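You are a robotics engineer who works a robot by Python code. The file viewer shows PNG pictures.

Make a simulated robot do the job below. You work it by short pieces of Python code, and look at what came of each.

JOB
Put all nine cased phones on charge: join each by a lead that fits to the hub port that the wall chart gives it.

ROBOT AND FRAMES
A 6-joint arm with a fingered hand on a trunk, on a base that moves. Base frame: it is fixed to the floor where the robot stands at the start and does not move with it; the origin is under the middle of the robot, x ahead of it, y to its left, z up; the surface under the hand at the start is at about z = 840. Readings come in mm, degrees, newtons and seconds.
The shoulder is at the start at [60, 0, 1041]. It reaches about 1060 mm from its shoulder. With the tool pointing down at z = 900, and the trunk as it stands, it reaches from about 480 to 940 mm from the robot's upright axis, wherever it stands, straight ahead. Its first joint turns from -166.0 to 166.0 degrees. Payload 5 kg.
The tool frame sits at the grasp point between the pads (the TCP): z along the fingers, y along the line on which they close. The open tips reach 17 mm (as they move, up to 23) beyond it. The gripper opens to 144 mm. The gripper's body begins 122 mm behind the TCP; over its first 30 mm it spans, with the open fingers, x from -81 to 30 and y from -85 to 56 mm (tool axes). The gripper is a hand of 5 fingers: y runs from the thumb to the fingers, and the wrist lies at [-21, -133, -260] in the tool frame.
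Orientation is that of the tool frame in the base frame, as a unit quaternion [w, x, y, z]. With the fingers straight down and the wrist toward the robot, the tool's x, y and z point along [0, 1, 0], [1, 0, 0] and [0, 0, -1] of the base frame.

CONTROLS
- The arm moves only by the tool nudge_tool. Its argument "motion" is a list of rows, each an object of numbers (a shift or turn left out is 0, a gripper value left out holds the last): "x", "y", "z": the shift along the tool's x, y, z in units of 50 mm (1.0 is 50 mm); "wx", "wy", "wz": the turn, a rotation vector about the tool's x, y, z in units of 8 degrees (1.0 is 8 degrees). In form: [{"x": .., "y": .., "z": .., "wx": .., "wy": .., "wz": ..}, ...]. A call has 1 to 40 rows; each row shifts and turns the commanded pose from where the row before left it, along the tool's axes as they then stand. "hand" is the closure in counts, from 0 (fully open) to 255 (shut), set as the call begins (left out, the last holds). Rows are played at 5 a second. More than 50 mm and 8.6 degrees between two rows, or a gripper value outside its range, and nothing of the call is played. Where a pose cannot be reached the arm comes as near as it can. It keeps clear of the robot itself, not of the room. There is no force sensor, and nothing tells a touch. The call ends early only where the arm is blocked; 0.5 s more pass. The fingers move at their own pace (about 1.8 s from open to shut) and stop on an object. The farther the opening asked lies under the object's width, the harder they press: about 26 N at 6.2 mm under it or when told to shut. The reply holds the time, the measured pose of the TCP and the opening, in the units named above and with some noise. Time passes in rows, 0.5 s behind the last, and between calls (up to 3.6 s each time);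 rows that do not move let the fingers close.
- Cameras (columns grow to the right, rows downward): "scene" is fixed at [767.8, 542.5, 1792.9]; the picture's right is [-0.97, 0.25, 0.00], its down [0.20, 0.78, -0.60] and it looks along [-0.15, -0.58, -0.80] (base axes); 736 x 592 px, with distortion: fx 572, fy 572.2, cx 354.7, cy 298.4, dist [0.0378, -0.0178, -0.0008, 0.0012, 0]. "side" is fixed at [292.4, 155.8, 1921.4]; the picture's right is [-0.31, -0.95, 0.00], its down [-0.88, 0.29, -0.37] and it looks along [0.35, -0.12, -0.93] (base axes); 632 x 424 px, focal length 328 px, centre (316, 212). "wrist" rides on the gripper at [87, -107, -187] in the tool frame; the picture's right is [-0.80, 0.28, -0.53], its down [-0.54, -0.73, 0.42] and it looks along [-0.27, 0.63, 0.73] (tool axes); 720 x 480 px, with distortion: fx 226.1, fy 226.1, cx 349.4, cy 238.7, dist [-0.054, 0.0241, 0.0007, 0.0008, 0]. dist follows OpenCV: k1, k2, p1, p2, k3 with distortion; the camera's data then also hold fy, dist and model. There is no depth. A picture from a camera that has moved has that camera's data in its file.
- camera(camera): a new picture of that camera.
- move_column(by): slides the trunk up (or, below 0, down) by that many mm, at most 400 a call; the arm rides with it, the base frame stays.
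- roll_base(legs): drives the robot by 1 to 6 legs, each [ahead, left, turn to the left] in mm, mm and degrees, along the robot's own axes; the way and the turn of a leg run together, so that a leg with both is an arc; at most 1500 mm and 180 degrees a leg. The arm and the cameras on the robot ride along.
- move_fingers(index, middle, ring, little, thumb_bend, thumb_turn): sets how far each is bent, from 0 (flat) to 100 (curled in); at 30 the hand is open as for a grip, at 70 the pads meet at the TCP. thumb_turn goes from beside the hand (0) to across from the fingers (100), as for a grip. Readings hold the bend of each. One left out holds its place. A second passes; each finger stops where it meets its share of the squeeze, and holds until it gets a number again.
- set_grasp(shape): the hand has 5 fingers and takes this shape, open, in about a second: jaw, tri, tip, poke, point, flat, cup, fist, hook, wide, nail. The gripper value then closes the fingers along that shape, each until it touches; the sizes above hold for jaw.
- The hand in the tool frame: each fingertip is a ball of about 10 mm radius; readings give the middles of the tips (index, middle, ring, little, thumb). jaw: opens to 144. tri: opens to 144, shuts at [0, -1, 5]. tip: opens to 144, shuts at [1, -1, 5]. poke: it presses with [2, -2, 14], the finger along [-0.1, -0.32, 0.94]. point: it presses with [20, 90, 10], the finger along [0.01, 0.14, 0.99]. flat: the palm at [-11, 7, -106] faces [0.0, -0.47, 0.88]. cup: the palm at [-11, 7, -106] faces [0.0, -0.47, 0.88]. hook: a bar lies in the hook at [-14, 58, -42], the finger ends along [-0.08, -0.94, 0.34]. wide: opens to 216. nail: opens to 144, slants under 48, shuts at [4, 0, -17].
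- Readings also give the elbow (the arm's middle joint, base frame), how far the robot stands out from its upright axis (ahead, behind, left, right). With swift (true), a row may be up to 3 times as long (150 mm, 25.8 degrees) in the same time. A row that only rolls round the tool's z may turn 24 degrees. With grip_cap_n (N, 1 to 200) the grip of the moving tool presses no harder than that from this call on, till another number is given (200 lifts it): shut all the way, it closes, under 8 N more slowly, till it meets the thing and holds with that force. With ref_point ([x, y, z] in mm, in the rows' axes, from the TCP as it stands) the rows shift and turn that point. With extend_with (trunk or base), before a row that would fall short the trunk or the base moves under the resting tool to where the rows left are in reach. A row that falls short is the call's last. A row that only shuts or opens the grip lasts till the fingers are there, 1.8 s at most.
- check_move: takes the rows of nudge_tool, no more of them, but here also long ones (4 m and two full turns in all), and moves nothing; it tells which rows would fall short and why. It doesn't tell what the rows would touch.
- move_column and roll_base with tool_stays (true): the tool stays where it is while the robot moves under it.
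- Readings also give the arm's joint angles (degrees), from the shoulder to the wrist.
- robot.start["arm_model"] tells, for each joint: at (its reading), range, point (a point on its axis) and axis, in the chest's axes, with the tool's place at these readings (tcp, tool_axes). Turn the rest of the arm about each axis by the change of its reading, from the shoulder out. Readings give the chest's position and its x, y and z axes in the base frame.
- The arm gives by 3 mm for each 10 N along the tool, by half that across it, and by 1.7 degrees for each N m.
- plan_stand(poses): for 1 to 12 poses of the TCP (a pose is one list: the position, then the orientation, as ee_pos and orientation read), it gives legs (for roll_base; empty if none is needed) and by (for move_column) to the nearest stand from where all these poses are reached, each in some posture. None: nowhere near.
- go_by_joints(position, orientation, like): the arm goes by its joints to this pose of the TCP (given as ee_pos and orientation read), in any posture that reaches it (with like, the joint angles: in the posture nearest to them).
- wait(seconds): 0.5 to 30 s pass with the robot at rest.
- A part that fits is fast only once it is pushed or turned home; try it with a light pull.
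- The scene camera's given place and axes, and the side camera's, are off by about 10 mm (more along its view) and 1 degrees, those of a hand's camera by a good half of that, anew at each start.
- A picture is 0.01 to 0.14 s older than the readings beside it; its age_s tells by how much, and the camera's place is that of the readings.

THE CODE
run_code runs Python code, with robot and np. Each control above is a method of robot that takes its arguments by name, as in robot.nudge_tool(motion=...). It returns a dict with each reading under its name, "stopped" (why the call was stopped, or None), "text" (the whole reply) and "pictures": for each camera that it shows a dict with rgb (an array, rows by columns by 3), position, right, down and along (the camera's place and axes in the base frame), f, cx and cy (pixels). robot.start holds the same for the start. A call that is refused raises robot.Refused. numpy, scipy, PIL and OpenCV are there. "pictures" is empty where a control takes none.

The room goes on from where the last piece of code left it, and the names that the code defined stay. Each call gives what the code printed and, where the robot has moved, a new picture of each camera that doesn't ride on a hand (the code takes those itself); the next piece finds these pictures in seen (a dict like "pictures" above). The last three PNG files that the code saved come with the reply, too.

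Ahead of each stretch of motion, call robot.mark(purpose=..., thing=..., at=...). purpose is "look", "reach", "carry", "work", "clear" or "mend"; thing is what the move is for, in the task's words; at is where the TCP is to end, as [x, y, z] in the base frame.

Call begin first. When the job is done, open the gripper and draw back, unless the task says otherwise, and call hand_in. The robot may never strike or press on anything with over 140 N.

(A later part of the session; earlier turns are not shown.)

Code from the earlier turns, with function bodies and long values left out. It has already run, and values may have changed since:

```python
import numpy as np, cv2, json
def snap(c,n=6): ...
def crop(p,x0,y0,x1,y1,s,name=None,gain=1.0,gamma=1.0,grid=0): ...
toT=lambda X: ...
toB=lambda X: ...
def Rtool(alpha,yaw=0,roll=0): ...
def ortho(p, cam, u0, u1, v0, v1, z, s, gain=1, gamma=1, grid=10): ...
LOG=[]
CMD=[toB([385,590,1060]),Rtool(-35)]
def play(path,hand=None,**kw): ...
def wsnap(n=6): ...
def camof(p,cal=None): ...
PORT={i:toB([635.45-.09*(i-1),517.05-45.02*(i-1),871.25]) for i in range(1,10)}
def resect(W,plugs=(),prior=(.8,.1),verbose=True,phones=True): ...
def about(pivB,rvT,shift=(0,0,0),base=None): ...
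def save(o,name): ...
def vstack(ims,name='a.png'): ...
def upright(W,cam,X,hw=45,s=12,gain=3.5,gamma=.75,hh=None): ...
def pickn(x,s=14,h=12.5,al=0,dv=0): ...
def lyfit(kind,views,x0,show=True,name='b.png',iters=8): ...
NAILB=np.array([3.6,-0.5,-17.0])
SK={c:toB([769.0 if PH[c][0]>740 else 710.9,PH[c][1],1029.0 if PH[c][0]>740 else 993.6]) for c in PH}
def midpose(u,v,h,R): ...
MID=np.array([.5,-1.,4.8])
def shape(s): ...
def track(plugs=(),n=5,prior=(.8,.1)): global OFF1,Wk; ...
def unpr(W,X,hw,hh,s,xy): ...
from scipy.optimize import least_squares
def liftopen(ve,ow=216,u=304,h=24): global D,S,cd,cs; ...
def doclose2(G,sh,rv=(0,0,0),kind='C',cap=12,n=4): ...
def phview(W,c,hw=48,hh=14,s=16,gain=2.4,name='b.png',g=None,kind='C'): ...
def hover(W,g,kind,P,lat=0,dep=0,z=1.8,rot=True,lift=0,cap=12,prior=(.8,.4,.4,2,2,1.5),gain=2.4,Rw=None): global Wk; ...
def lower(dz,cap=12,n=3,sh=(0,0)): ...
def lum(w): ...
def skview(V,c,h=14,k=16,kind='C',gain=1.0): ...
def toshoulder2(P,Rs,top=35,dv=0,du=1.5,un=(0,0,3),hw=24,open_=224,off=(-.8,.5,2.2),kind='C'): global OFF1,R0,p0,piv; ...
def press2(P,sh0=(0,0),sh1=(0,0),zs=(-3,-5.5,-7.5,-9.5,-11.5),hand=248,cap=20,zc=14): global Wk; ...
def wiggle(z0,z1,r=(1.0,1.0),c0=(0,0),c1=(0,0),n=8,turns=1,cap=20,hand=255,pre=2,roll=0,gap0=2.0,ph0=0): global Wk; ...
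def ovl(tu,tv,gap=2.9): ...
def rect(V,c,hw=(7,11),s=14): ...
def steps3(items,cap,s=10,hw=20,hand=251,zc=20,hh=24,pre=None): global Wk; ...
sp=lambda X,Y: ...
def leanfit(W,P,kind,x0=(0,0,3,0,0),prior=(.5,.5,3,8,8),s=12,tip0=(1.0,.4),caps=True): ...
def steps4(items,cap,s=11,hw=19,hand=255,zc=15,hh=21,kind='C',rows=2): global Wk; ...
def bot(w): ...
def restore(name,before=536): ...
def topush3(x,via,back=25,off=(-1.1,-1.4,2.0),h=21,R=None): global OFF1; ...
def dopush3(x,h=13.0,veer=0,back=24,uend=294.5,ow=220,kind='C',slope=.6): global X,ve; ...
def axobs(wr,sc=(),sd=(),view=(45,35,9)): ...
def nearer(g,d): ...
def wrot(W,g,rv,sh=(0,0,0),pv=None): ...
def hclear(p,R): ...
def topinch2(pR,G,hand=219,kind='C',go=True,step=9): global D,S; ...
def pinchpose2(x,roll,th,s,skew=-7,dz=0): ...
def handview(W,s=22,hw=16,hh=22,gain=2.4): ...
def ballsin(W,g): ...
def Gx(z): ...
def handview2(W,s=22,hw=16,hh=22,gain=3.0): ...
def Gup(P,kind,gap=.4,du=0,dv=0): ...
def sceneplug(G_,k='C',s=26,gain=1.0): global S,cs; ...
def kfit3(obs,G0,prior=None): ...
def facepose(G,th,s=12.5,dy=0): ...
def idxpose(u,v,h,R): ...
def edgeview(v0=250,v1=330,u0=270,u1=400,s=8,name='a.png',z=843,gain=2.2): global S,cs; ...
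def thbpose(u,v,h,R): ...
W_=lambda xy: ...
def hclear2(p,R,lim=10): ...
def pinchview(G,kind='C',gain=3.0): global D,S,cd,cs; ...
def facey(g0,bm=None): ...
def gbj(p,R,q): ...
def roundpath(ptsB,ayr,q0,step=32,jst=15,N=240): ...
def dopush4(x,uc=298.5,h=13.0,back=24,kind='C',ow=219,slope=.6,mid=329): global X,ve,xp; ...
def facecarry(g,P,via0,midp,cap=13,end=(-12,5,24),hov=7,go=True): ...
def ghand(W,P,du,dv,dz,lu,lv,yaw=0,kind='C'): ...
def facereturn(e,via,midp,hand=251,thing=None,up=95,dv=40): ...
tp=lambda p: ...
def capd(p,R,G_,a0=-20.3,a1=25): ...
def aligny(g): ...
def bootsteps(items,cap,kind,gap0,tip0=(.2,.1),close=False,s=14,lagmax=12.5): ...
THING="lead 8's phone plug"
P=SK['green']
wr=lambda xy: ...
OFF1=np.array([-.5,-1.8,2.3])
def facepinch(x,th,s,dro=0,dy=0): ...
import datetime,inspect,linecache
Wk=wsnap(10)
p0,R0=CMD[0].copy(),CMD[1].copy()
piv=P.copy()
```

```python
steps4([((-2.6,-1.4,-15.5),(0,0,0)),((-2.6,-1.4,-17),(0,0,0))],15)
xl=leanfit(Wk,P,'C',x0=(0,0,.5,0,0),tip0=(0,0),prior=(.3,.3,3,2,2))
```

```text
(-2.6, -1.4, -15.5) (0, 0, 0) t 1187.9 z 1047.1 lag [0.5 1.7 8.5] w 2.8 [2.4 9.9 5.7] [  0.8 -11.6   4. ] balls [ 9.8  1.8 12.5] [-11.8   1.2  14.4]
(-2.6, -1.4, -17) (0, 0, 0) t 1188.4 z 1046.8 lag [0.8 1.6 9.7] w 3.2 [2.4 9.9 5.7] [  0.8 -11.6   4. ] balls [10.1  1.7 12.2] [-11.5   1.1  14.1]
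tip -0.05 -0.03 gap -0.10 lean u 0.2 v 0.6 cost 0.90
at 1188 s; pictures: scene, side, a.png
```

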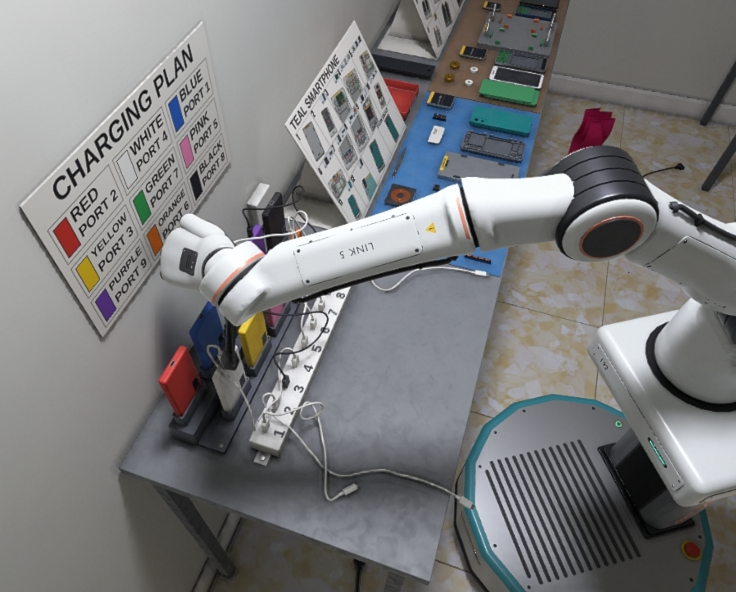

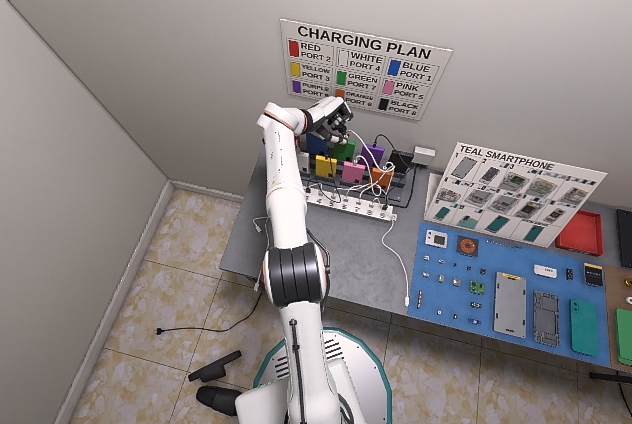

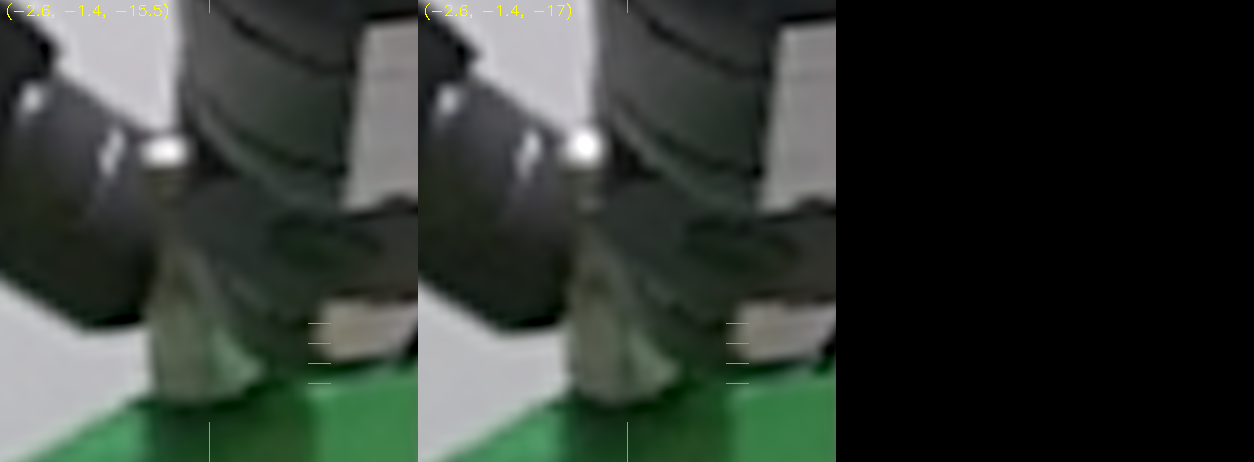

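```python
robot.mark(purpose='clear',thing=THING,at=list(p0+toB([-1.2,.2,-9])))
pp=about(piv,(0,0,0),(-1.2,.2,-9),(p0,R0))
play([pp],hand=255,grip_cap_n=12); play([pp]*2,hand=222)
Wk=wsnap(14); resect(Wk)
a=leanfit(Wk,P,'C',x0=(0,0,.5,0,0),tip0=(0,0),prior=(.3,.3,3,2,2))
b=leanfit(Wk,SK['purple'],'B',x0=(0,0,.5,0,0),tip0=(0,0),prior=(.3,.3,3,2,2))
vstack([a[1],b[1]],'a.png')
save(np.hstack([upright(Wk,Wk['camr'],SK[c]+[0,0,14],hw=22,hh=26,s=12,gain=2.6)[0] for c in ('green','purple','black')]),'b.png')
S=snap('scene',12); cs=camof(S); D=snap('side',8); cd=camof(D)
```

```text
t 1189.1 T [ 770.643  339.349 1047.4  ] alpha 1.9 y [1.    0.021 0.015] w 3.2 stop None q [10.4, 51.4, 0.0, 58.8, 137.9, -66.1, -125.7] chest [50.6, 202.7, 1168.1]
   n 1 cmd [ 769.646  340.465 1045.113] meas-cmd [ 0.997 -1.116  2.287] rot [ 0.001 -0.007  0.283] tips [2.4, 9.9, 5.7] [1.8, -13.4, 4.7]
t 1190.8 T [ 770.124  339.967 1046.4  ] alpha 2.0 y [1.    0.023 0.014] w 18.5 stop None q [10.4, 51.4, 0.0, 58.9, 137.9, -66.0, -125.7] chest [50.5, 202.9, 1168.6]
   n 2 cmd [ 769.646  340.465 1045.113] meas-cmd [ 0.478 -0.498  1.287] rot [-0.017  0.048  0.428] tips [1.2, 19.3, 5.9] [0.1, -21.1, 4.0]
resect n 3 8 cost 103/227 d [-0.131 -0.478 -1.145 -0.021  0.039  0.025] tool [ 769.292  339.796 1047.204] -cmd [-0.354 -0.669  2.091] rot [-0.094  0.016  0.341]
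tip -0.05 -0.11 gap -0.23 lean u -0.7 v -0.4 cost 2.65
tip -0.18 -0.08 gap 0.60 lean u -2.3 v -0.7 cost 0.87
at 1191 s; pictures: scene, side, a.png, b.png
```

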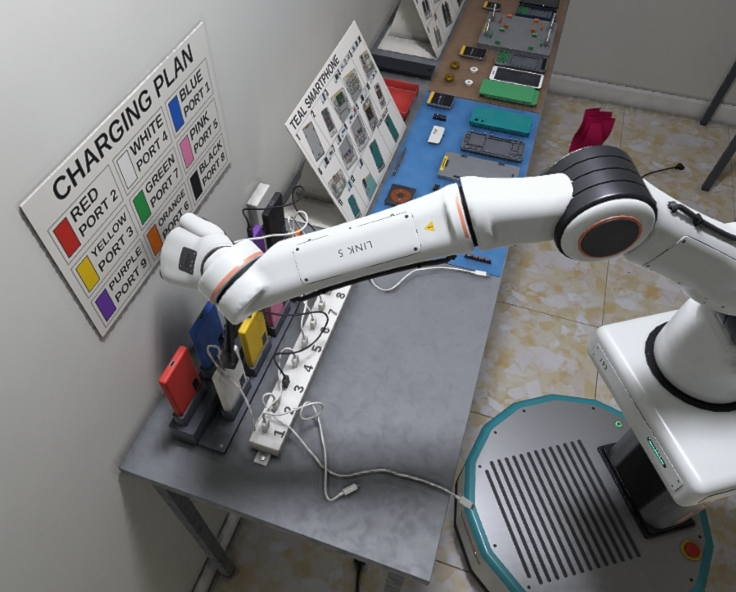

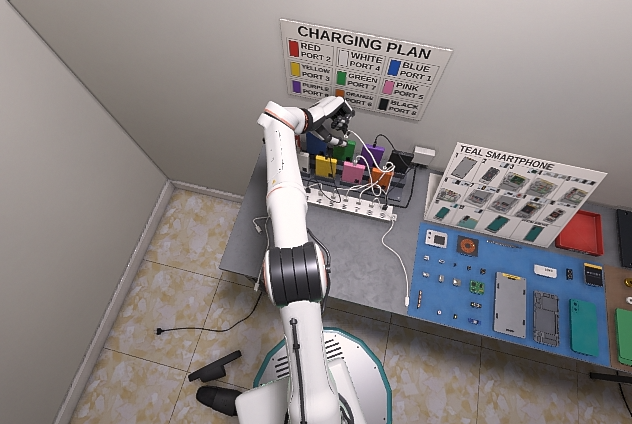

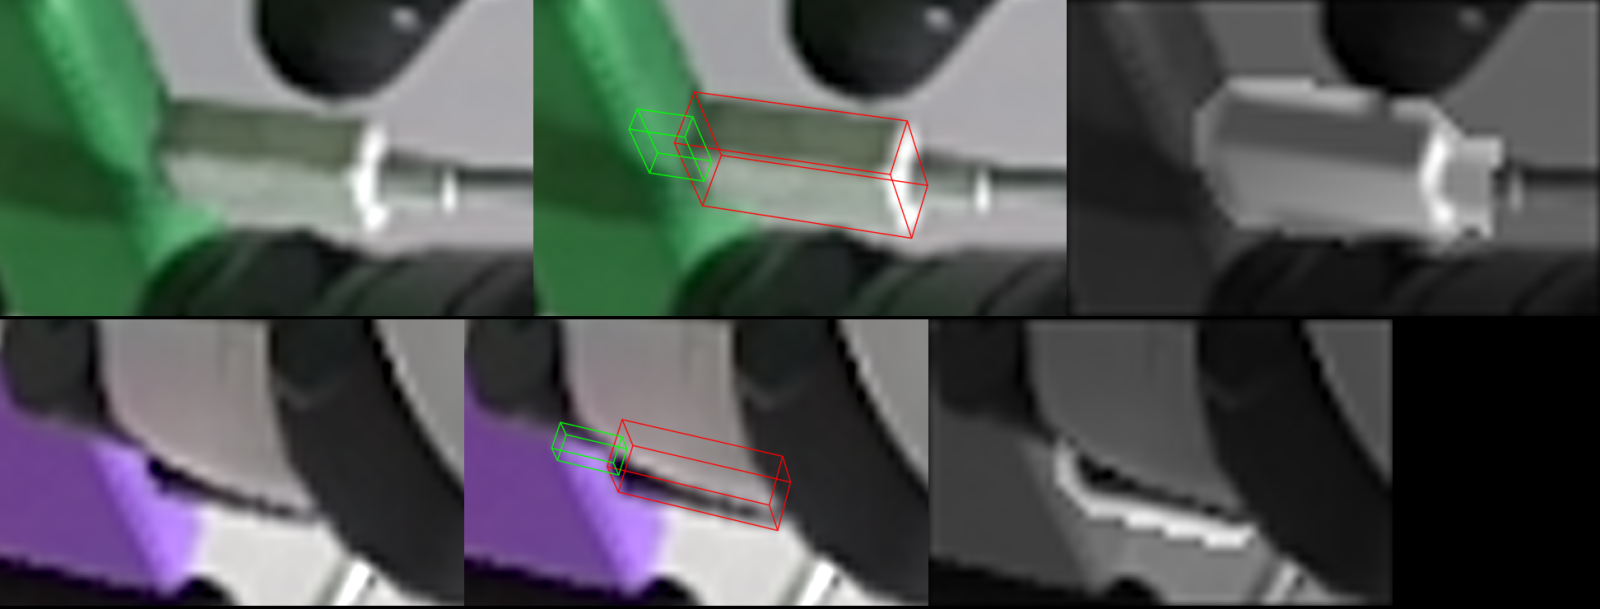

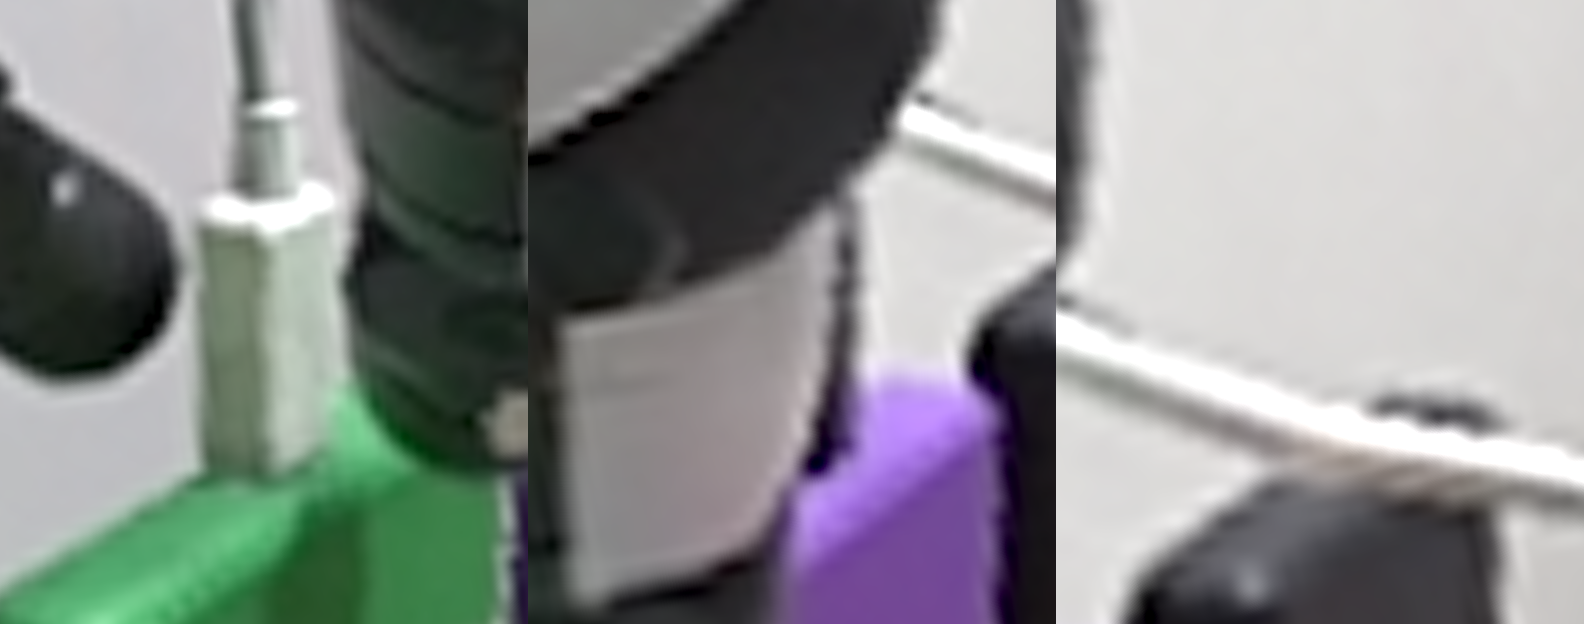

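```python
x9=lyfit('C',[(S,cs),(D,cd)],[354,28,5],name='a.png')
im1=crop(S,430,235,520,305,10,name=None) if False else None
import cv2
def cr(Pic,x0,y0,x1,y1,s,gain=1.):
    im=Pic['rgb'][y0:y1,x0:x1].astype(np.float32)
    return np.clip(cv2.resize(im,None,fx=s,fy=s,interpolation=cv2.INTER_CUBIC)*gain,0,255).astype(np.uint8)
save(cr(S,400,220,530,320,10),'b.png')
save(cr(D,330,120,450,320,7),'c.png')
```

```text
lyfit C [352.738  29.351   4.814] sd [0.07  0.04  0.296] cost 3.92
at 1191 s; pictures: a.png, b.png, c.png
```

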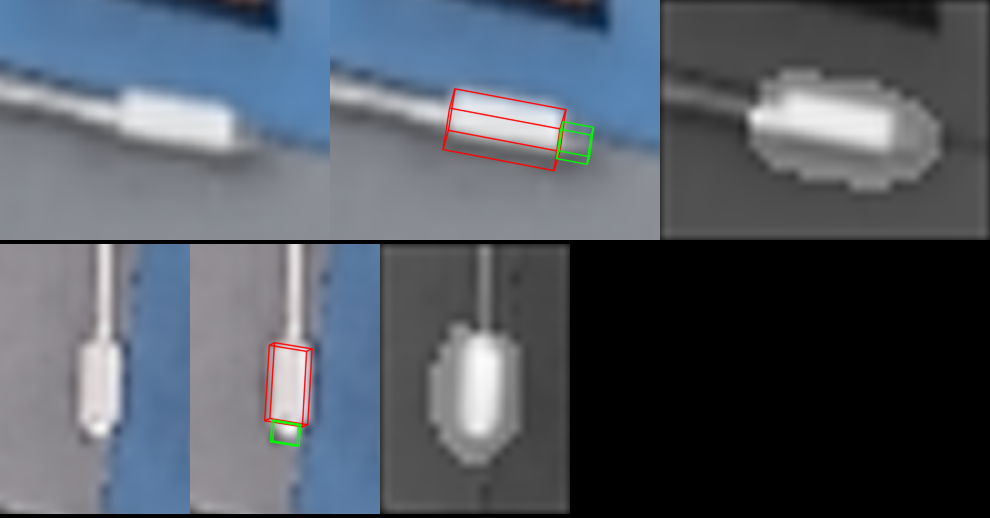

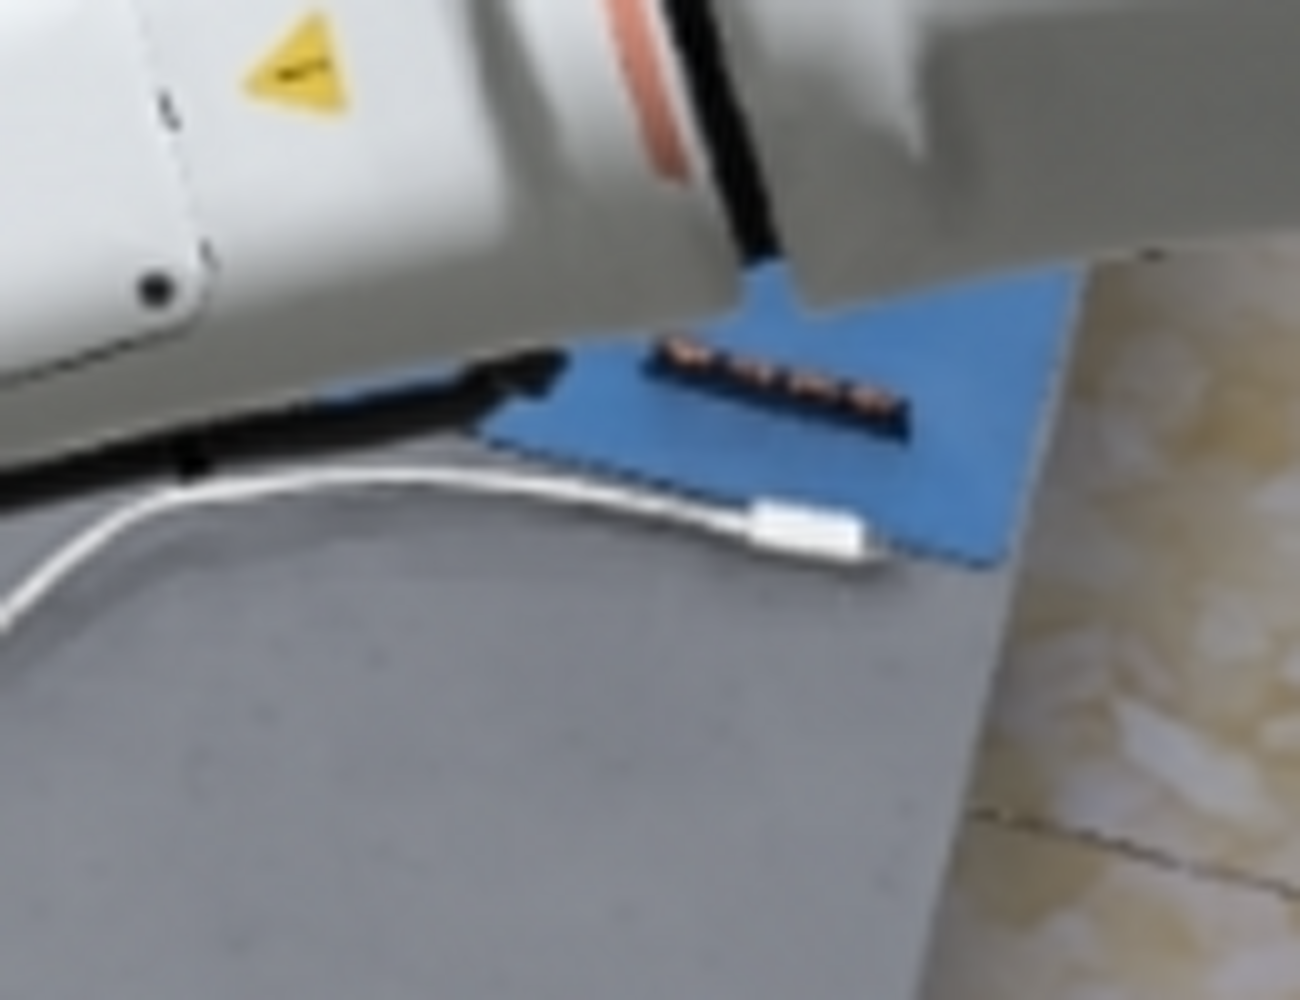

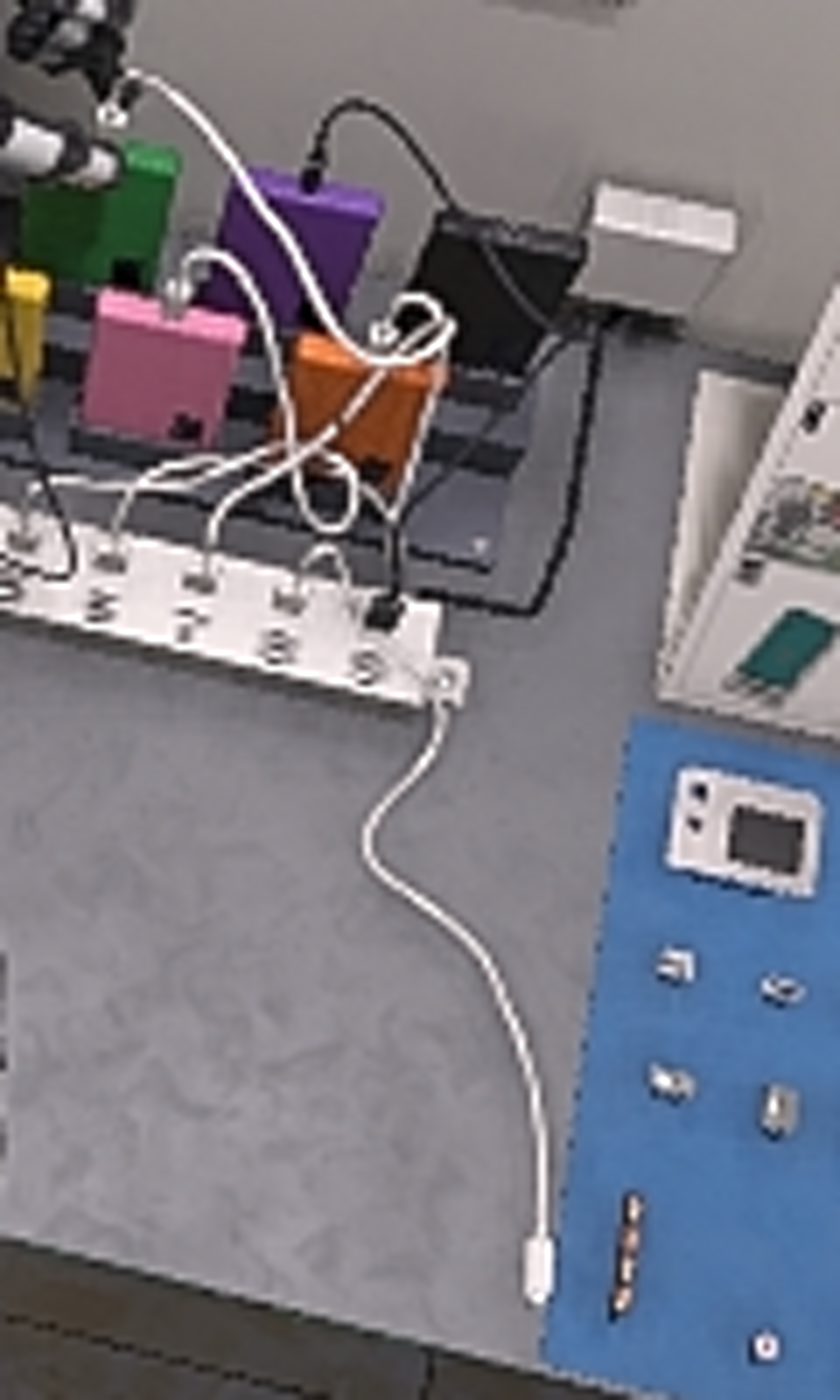

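```python
save(crop(Wk,0,0,720,480,2,gain=1.6),'a.png')
print(Wk['camr'].proj(np.array([PORT[8],PORT[9]])))
ks=sorted([k for k in linecache.cache if k.strip('<>').replace('code','').isdigit()],key=lambda k:int(k.strip('<>').replace('code','')))
print(ks[-1])
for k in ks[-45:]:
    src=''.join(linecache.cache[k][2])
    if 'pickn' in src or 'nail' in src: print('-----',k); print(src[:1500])
```

```text
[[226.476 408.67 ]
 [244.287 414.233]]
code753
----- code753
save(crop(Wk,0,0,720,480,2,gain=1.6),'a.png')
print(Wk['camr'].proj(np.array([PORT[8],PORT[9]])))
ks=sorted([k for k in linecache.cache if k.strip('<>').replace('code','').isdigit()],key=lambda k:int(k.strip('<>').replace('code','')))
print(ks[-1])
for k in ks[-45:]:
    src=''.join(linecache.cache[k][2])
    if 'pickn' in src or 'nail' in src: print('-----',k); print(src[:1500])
at 1191 s; pictures: a.png
```

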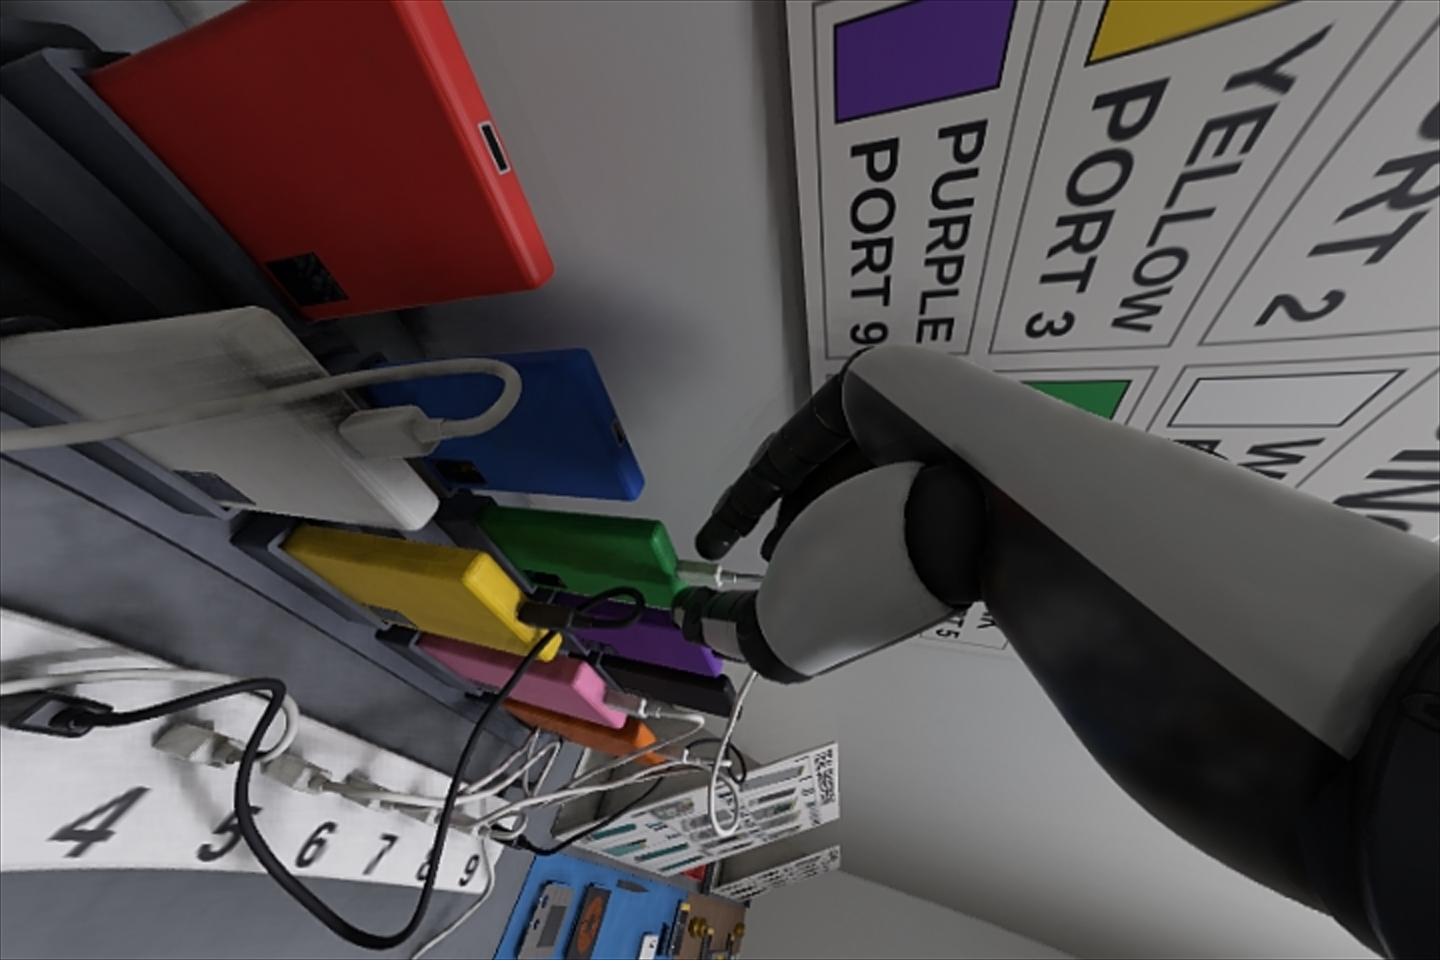

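```python
o=[leanfit(Wk,SK[c],k,x0=(0,0,.5,0,0),tip0=(0,0),prior=(.5,.5,3,3,3),caps=False,s=8)[1] for c,k in (('white','C'),('yellow','B'),('pink','C'))]
vstack(o,'a.png')
save(crop(Wk,200,380,290,480,12,gain=2.2),'b.png')
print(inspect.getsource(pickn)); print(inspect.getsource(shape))
hits=[k for k in ks if 'pickn(' in ''.join(linecache.cache[k][2])]
print(hits)
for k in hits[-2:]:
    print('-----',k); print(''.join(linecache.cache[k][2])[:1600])
```

```text
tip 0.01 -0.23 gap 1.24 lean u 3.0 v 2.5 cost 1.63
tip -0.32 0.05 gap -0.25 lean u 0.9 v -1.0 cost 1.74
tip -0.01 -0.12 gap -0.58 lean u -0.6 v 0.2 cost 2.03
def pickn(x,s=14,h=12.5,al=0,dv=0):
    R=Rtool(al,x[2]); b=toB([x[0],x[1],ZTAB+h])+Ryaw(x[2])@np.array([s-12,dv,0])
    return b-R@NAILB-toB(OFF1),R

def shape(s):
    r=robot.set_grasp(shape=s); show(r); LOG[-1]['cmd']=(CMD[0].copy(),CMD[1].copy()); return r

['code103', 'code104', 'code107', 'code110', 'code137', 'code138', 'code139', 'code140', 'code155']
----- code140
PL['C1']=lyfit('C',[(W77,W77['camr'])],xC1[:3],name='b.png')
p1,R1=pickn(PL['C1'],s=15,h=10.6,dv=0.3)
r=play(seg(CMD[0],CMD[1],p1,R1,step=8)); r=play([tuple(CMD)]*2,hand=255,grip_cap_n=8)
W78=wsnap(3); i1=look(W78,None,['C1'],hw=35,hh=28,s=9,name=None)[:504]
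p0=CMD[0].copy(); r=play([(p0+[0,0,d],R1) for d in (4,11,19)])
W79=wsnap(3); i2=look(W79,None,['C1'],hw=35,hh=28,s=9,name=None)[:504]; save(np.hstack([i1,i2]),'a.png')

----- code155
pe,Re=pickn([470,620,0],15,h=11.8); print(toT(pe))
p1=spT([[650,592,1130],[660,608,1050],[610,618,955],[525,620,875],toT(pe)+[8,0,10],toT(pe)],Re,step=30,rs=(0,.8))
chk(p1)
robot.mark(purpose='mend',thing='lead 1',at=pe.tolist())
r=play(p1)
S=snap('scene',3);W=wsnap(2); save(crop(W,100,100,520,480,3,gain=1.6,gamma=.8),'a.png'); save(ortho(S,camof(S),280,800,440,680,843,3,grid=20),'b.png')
at 1191 s; pictures: a.png, b.png
```

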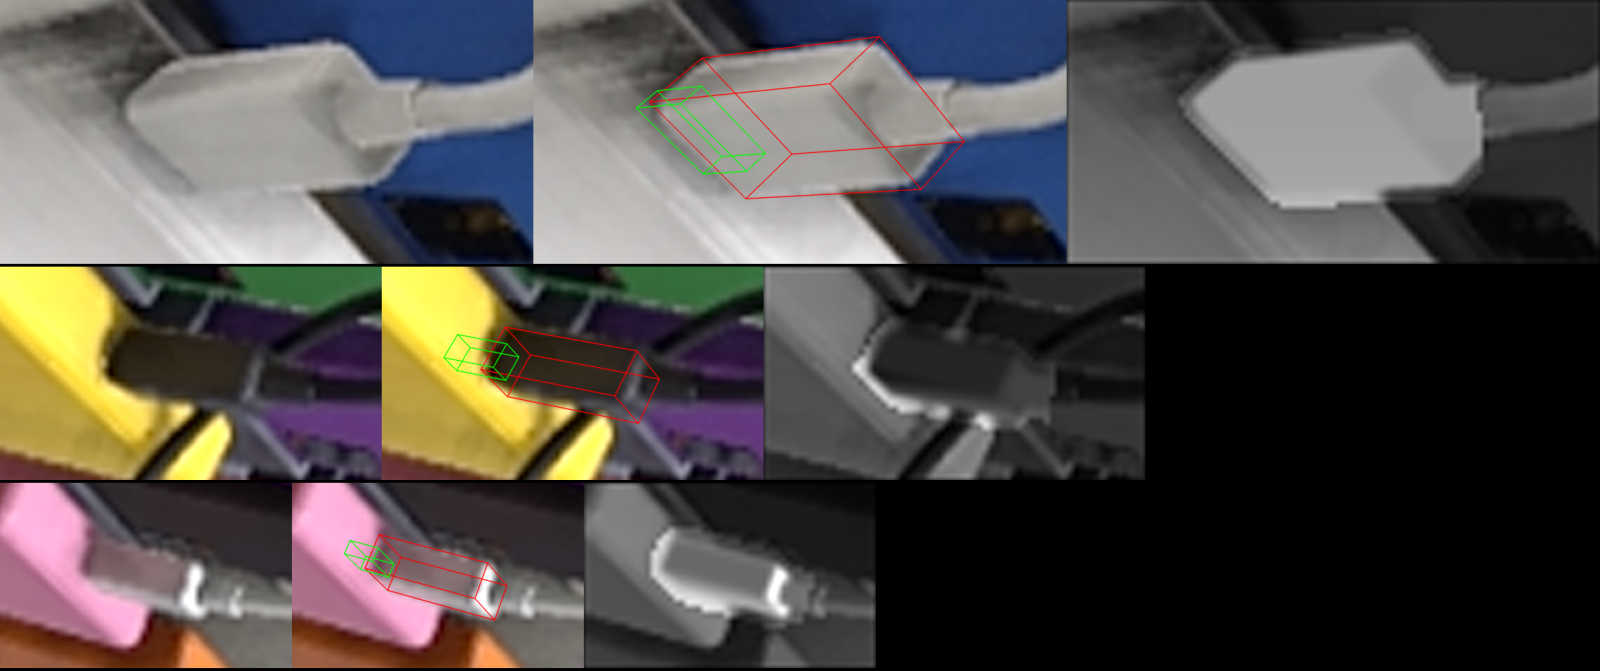

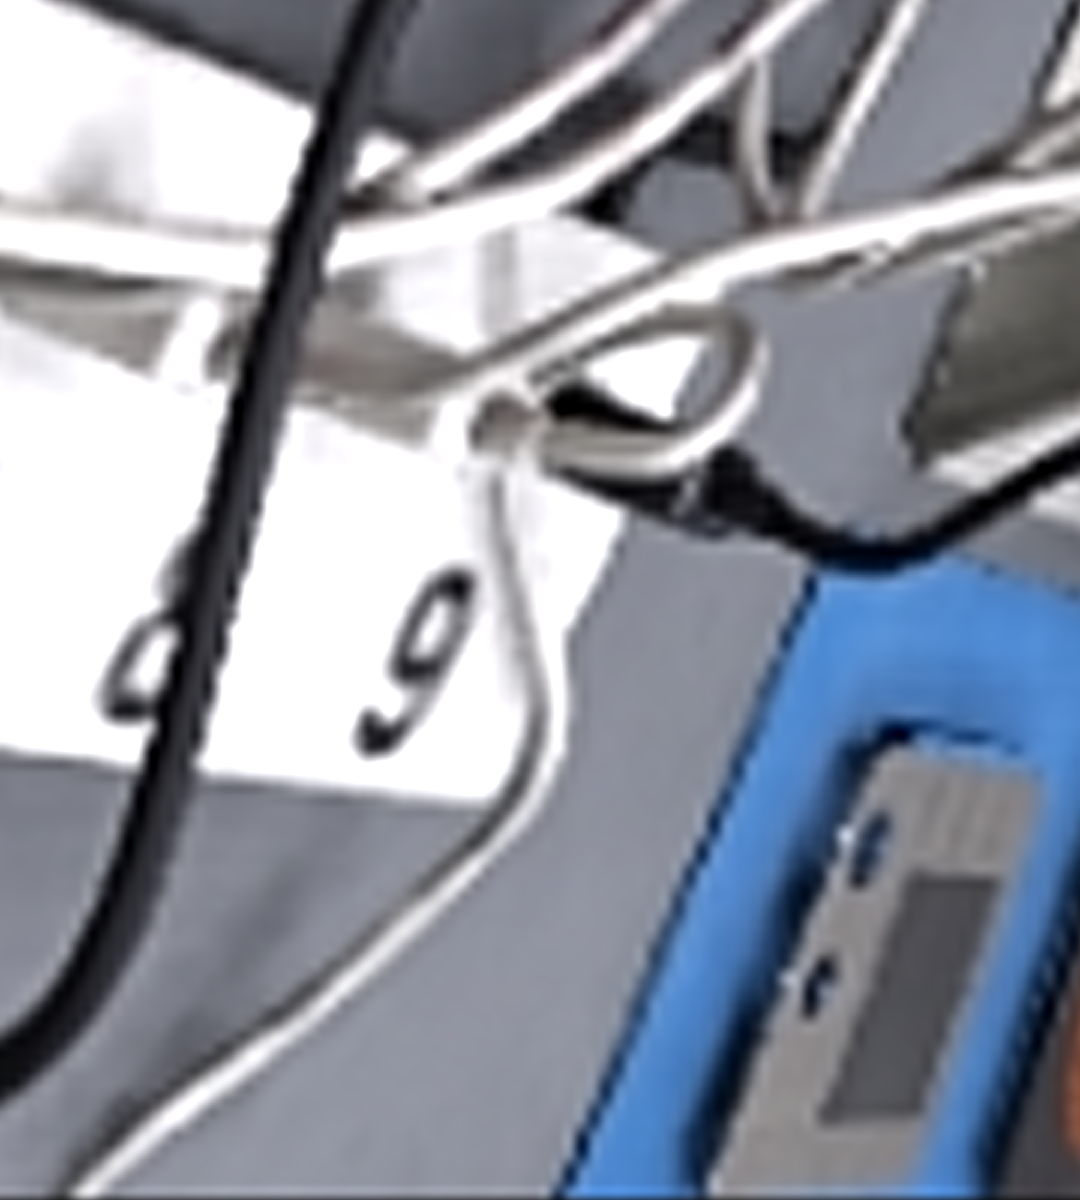

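```python
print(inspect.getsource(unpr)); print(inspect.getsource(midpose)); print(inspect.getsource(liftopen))
pts=[((362,615),873),((400,660),874),((440,700),872),((440,740),862),((400,790),850),((370,845),843),((400,890),843),((470,950),845),((510,1030),845),((540,1130),844),((542,1235),844)]
X_=np.array([unpr(cd,np.array([330+(a[0]+.5)/7-.5,120+(a[1]+.5)/7-.5]),z) for a,z in pts]) if True else None
X_=np.array([np.ravel(x_) for x_ in X_]); print(X_.round(0)); print(np.linalg.norm(np.diff(X_,axis=0),axis=1).sum())
save(np.hstack([ortho(S,cs,295,430,-40,90,843,6),ortho(D,cd,295,430,-40,90,843,6)]),'a.png')
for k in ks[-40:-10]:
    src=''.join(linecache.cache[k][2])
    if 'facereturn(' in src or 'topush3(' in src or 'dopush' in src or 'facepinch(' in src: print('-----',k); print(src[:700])
```

```text
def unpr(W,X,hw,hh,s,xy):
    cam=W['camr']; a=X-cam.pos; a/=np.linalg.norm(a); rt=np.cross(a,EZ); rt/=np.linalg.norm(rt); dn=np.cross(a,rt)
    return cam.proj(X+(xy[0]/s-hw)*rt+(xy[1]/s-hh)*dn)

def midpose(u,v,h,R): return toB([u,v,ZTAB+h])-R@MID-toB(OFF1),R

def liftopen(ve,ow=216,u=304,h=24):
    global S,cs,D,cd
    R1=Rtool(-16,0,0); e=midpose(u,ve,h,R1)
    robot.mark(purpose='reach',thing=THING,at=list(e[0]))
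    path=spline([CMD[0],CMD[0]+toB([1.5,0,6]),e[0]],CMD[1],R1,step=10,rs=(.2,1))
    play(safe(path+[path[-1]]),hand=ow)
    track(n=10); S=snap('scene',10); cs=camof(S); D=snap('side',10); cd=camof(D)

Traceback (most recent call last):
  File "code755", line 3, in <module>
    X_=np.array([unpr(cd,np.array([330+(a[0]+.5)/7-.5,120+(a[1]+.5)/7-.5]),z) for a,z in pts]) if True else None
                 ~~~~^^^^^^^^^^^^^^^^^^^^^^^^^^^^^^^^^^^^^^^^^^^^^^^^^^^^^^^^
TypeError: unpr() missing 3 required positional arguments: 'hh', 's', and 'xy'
at 1191 s; pictures: none, as the robot has not moved
```

```python
def onz(cam,uv,z,x0=(500,200)):
    s=least_squares(lambda x:np.ravel(cam.proj(toB([x[0],x[1],z])))-np.array(uv,float),x0); return np.r_[s.x,z]
X_=np.array([onz(cd,[330+(a[0]+.5)/7-.5,120+(a[1]+.5)/7-.5],z) for a,z in pts]); print(X_.round(0).tolist()); print(np.linalg.norm(np.diff(X_,axis=0),axis=1).sum())
save(np.hstack([ortho(S,cs,295,430,-40,90,843,6),ortho(D,cd,295,430,-40,90,843,6)]),'a.png')
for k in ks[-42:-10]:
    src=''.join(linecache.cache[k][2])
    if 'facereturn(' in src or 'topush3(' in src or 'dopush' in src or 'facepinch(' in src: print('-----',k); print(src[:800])
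```

```text
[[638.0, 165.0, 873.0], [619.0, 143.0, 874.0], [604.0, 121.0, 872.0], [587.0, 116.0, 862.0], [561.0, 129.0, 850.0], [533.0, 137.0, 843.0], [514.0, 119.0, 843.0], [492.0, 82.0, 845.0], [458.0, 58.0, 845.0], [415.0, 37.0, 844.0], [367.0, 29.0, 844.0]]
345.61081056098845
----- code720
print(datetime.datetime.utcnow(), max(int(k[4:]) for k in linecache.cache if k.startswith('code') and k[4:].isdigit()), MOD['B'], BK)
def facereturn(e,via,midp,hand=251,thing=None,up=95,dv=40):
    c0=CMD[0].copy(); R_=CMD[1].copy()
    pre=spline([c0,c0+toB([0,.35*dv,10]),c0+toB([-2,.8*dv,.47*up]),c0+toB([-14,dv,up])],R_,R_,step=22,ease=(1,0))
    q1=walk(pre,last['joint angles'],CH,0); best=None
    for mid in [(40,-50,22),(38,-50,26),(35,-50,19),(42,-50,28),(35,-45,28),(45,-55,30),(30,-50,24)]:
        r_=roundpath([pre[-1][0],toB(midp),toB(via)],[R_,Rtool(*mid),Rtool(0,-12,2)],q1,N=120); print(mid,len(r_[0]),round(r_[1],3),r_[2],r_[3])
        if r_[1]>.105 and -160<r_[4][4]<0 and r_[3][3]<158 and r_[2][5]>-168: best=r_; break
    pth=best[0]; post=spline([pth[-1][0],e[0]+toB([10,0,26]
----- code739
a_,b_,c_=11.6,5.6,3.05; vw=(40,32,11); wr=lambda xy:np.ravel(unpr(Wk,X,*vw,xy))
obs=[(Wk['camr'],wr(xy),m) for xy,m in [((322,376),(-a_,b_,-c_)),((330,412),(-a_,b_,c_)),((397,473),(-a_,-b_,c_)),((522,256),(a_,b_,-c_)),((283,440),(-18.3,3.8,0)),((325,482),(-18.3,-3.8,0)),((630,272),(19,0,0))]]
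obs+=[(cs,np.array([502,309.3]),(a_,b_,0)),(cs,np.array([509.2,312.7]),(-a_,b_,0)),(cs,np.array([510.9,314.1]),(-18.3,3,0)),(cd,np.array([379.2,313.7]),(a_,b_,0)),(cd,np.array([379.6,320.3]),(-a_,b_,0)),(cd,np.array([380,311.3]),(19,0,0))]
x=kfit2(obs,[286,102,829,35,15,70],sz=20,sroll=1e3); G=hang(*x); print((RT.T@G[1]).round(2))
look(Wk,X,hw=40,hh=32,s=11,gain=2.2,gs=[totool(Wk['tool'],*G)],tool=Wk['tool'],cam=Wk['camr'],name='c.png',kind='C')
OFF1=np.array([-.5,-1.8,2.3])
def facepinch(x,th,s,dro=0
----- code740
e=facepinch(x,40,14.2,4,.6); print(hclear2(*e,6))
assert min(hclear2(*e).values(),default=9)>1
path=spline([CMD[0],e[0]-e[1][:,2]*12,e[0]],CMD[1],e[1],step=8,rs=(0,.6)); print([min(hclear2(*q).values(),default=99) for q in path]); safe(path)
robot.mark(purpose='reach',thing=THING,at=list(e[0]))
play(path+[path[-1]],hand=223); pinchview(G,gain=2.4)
at 1191 s; pictures: a.png
```

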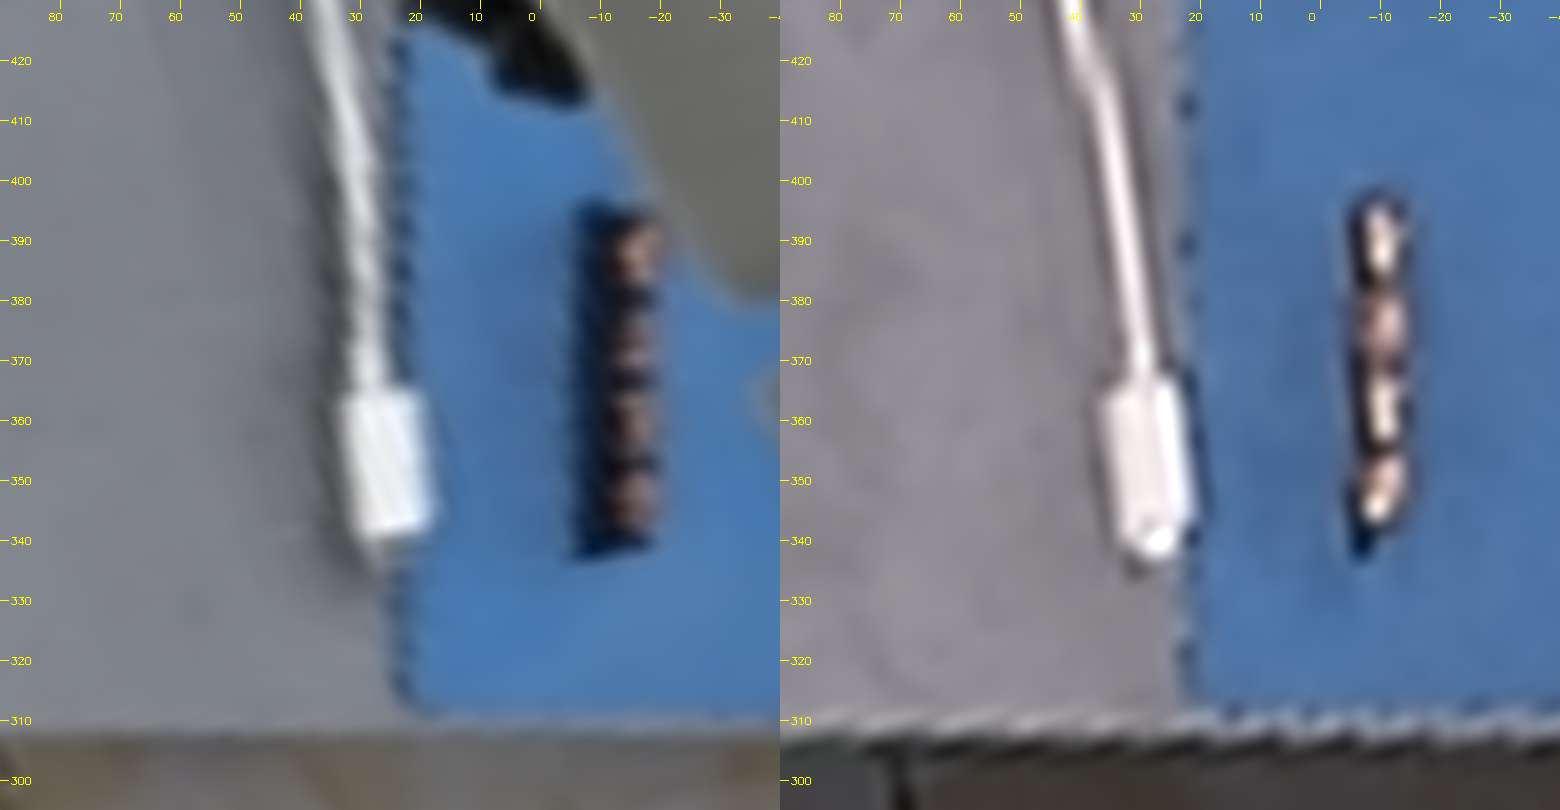

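```python
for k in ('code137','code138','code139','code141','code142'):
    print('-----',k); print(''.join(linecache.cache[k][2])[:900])
print(NAILB,MID,OFF1); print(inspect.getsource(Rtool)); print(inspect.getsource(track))
hits=[k for k in ks if 'nail' in ''.join(linecache.cache[k][2])]; print(hits)
for i,l in enumerate(LOG):
    if 60<l['t']<200 and l['gripper_width']<40 and np.array(l['fingertips'])[0][2]<-10: print(i,l['t'],l['gripper_width'],l['fingertips'][0],l['fingertips'][4],toT(np.array(l['ee_pos'])).round(1)) if i%3==0 else None
```

```text
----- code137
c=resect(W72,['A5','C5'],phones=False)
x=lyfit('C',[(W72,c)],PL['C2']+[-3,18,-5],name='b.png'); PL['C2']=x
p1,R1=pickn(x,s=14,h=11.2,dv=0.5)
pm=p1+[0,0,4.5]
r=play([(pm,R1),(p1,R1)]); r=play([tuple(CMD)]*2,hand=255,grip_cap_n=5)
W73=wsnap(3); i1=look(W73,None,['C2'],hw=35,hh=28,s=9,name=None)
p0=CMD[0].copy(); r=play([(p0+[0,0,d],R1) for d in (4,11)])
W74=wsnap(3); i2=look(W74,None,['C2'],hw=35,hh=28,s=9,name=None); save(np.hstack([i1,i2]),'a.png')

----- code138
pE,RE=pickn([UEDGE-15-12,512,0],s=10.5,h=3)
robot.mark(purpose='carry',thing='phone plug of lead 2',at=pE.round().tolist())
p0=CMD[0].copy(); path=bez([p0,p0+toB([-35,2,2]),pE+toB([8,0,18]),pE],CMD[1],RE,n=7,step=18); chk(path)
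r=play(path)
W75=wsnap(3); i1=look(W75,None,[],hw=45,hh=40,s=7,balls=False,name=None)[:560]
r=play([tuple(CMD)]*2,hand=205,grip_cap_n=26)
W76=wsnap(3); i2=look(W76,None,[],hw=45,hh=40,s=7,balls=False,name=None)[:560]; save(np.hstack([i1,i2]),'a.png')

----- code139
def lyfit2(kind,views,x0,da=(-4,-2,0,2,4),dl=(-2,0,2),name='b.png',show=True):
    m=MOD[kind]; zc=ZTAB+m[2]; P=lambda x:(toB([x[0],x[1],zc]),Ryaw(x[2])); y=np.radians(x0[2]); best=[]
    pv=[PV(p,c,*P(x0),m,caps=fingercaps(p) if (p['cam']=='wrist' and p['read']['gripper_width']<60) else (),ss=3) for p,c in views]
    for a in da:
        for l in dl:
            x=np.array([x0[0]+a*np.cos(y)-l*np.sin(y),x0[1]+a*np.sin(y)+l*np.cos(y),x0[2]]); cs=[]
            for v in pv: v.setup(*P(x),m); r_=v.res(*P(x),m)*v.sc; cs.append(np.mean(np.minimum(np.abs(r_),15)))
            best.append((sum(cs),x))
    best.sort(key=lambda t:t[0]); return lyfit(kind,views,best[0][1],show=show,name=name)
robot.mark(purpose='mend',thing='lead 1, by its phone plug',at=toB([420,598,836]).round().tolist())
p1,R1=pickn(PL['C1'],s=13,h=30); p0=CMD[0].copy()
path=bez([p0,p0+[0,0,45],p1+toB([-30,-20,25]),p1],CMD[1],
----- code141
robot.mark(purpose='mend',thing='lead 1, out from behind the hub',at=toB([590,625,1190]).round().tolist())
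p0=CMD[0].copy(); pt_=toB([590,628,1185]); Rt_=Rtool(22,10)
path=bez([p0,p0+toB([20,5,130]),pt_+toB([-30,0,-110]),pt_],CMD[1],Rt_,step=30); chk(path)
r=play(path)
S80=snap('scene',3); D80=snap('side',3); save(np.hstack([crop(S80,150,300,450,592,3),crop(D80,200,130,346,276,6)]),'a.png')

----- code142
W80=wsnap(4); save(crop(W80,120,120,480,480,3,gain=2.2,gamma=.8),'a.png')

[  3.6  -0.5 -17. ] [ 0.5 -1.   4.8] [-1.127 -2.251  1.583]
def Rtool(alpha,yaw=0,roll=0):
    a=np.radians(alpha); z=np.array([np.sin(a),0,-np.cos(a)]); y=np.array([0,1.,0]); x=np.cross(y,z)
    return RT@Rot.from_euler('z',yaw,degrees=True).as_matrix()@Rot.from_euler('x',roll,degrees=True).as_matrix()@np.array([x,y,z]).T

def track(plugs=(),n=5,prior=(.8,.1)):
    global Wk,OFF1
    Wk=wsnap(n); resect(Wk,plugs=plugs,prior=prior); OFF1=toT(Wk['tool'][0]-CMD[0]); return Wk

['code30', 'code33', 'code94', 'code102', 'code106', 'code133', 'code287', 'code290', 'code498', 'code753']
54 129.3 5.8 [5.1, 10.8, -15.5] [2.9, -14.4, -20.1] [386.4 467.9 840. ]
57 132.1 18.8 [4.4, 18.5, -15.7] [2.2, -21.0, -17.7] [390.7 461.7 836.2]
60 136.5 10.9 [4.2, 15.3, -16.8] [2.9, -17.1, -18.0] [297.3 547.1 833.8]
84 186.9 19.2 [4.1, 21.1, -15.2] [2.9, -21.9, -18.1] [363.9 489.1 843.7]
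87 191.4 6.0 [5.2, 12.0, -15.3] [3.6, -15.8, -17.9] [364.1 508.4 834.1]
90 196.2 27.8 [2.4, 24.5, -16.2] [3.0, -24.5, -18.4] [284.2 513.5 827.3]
at 1191 s; pictures: none, as the robot has not moved
```

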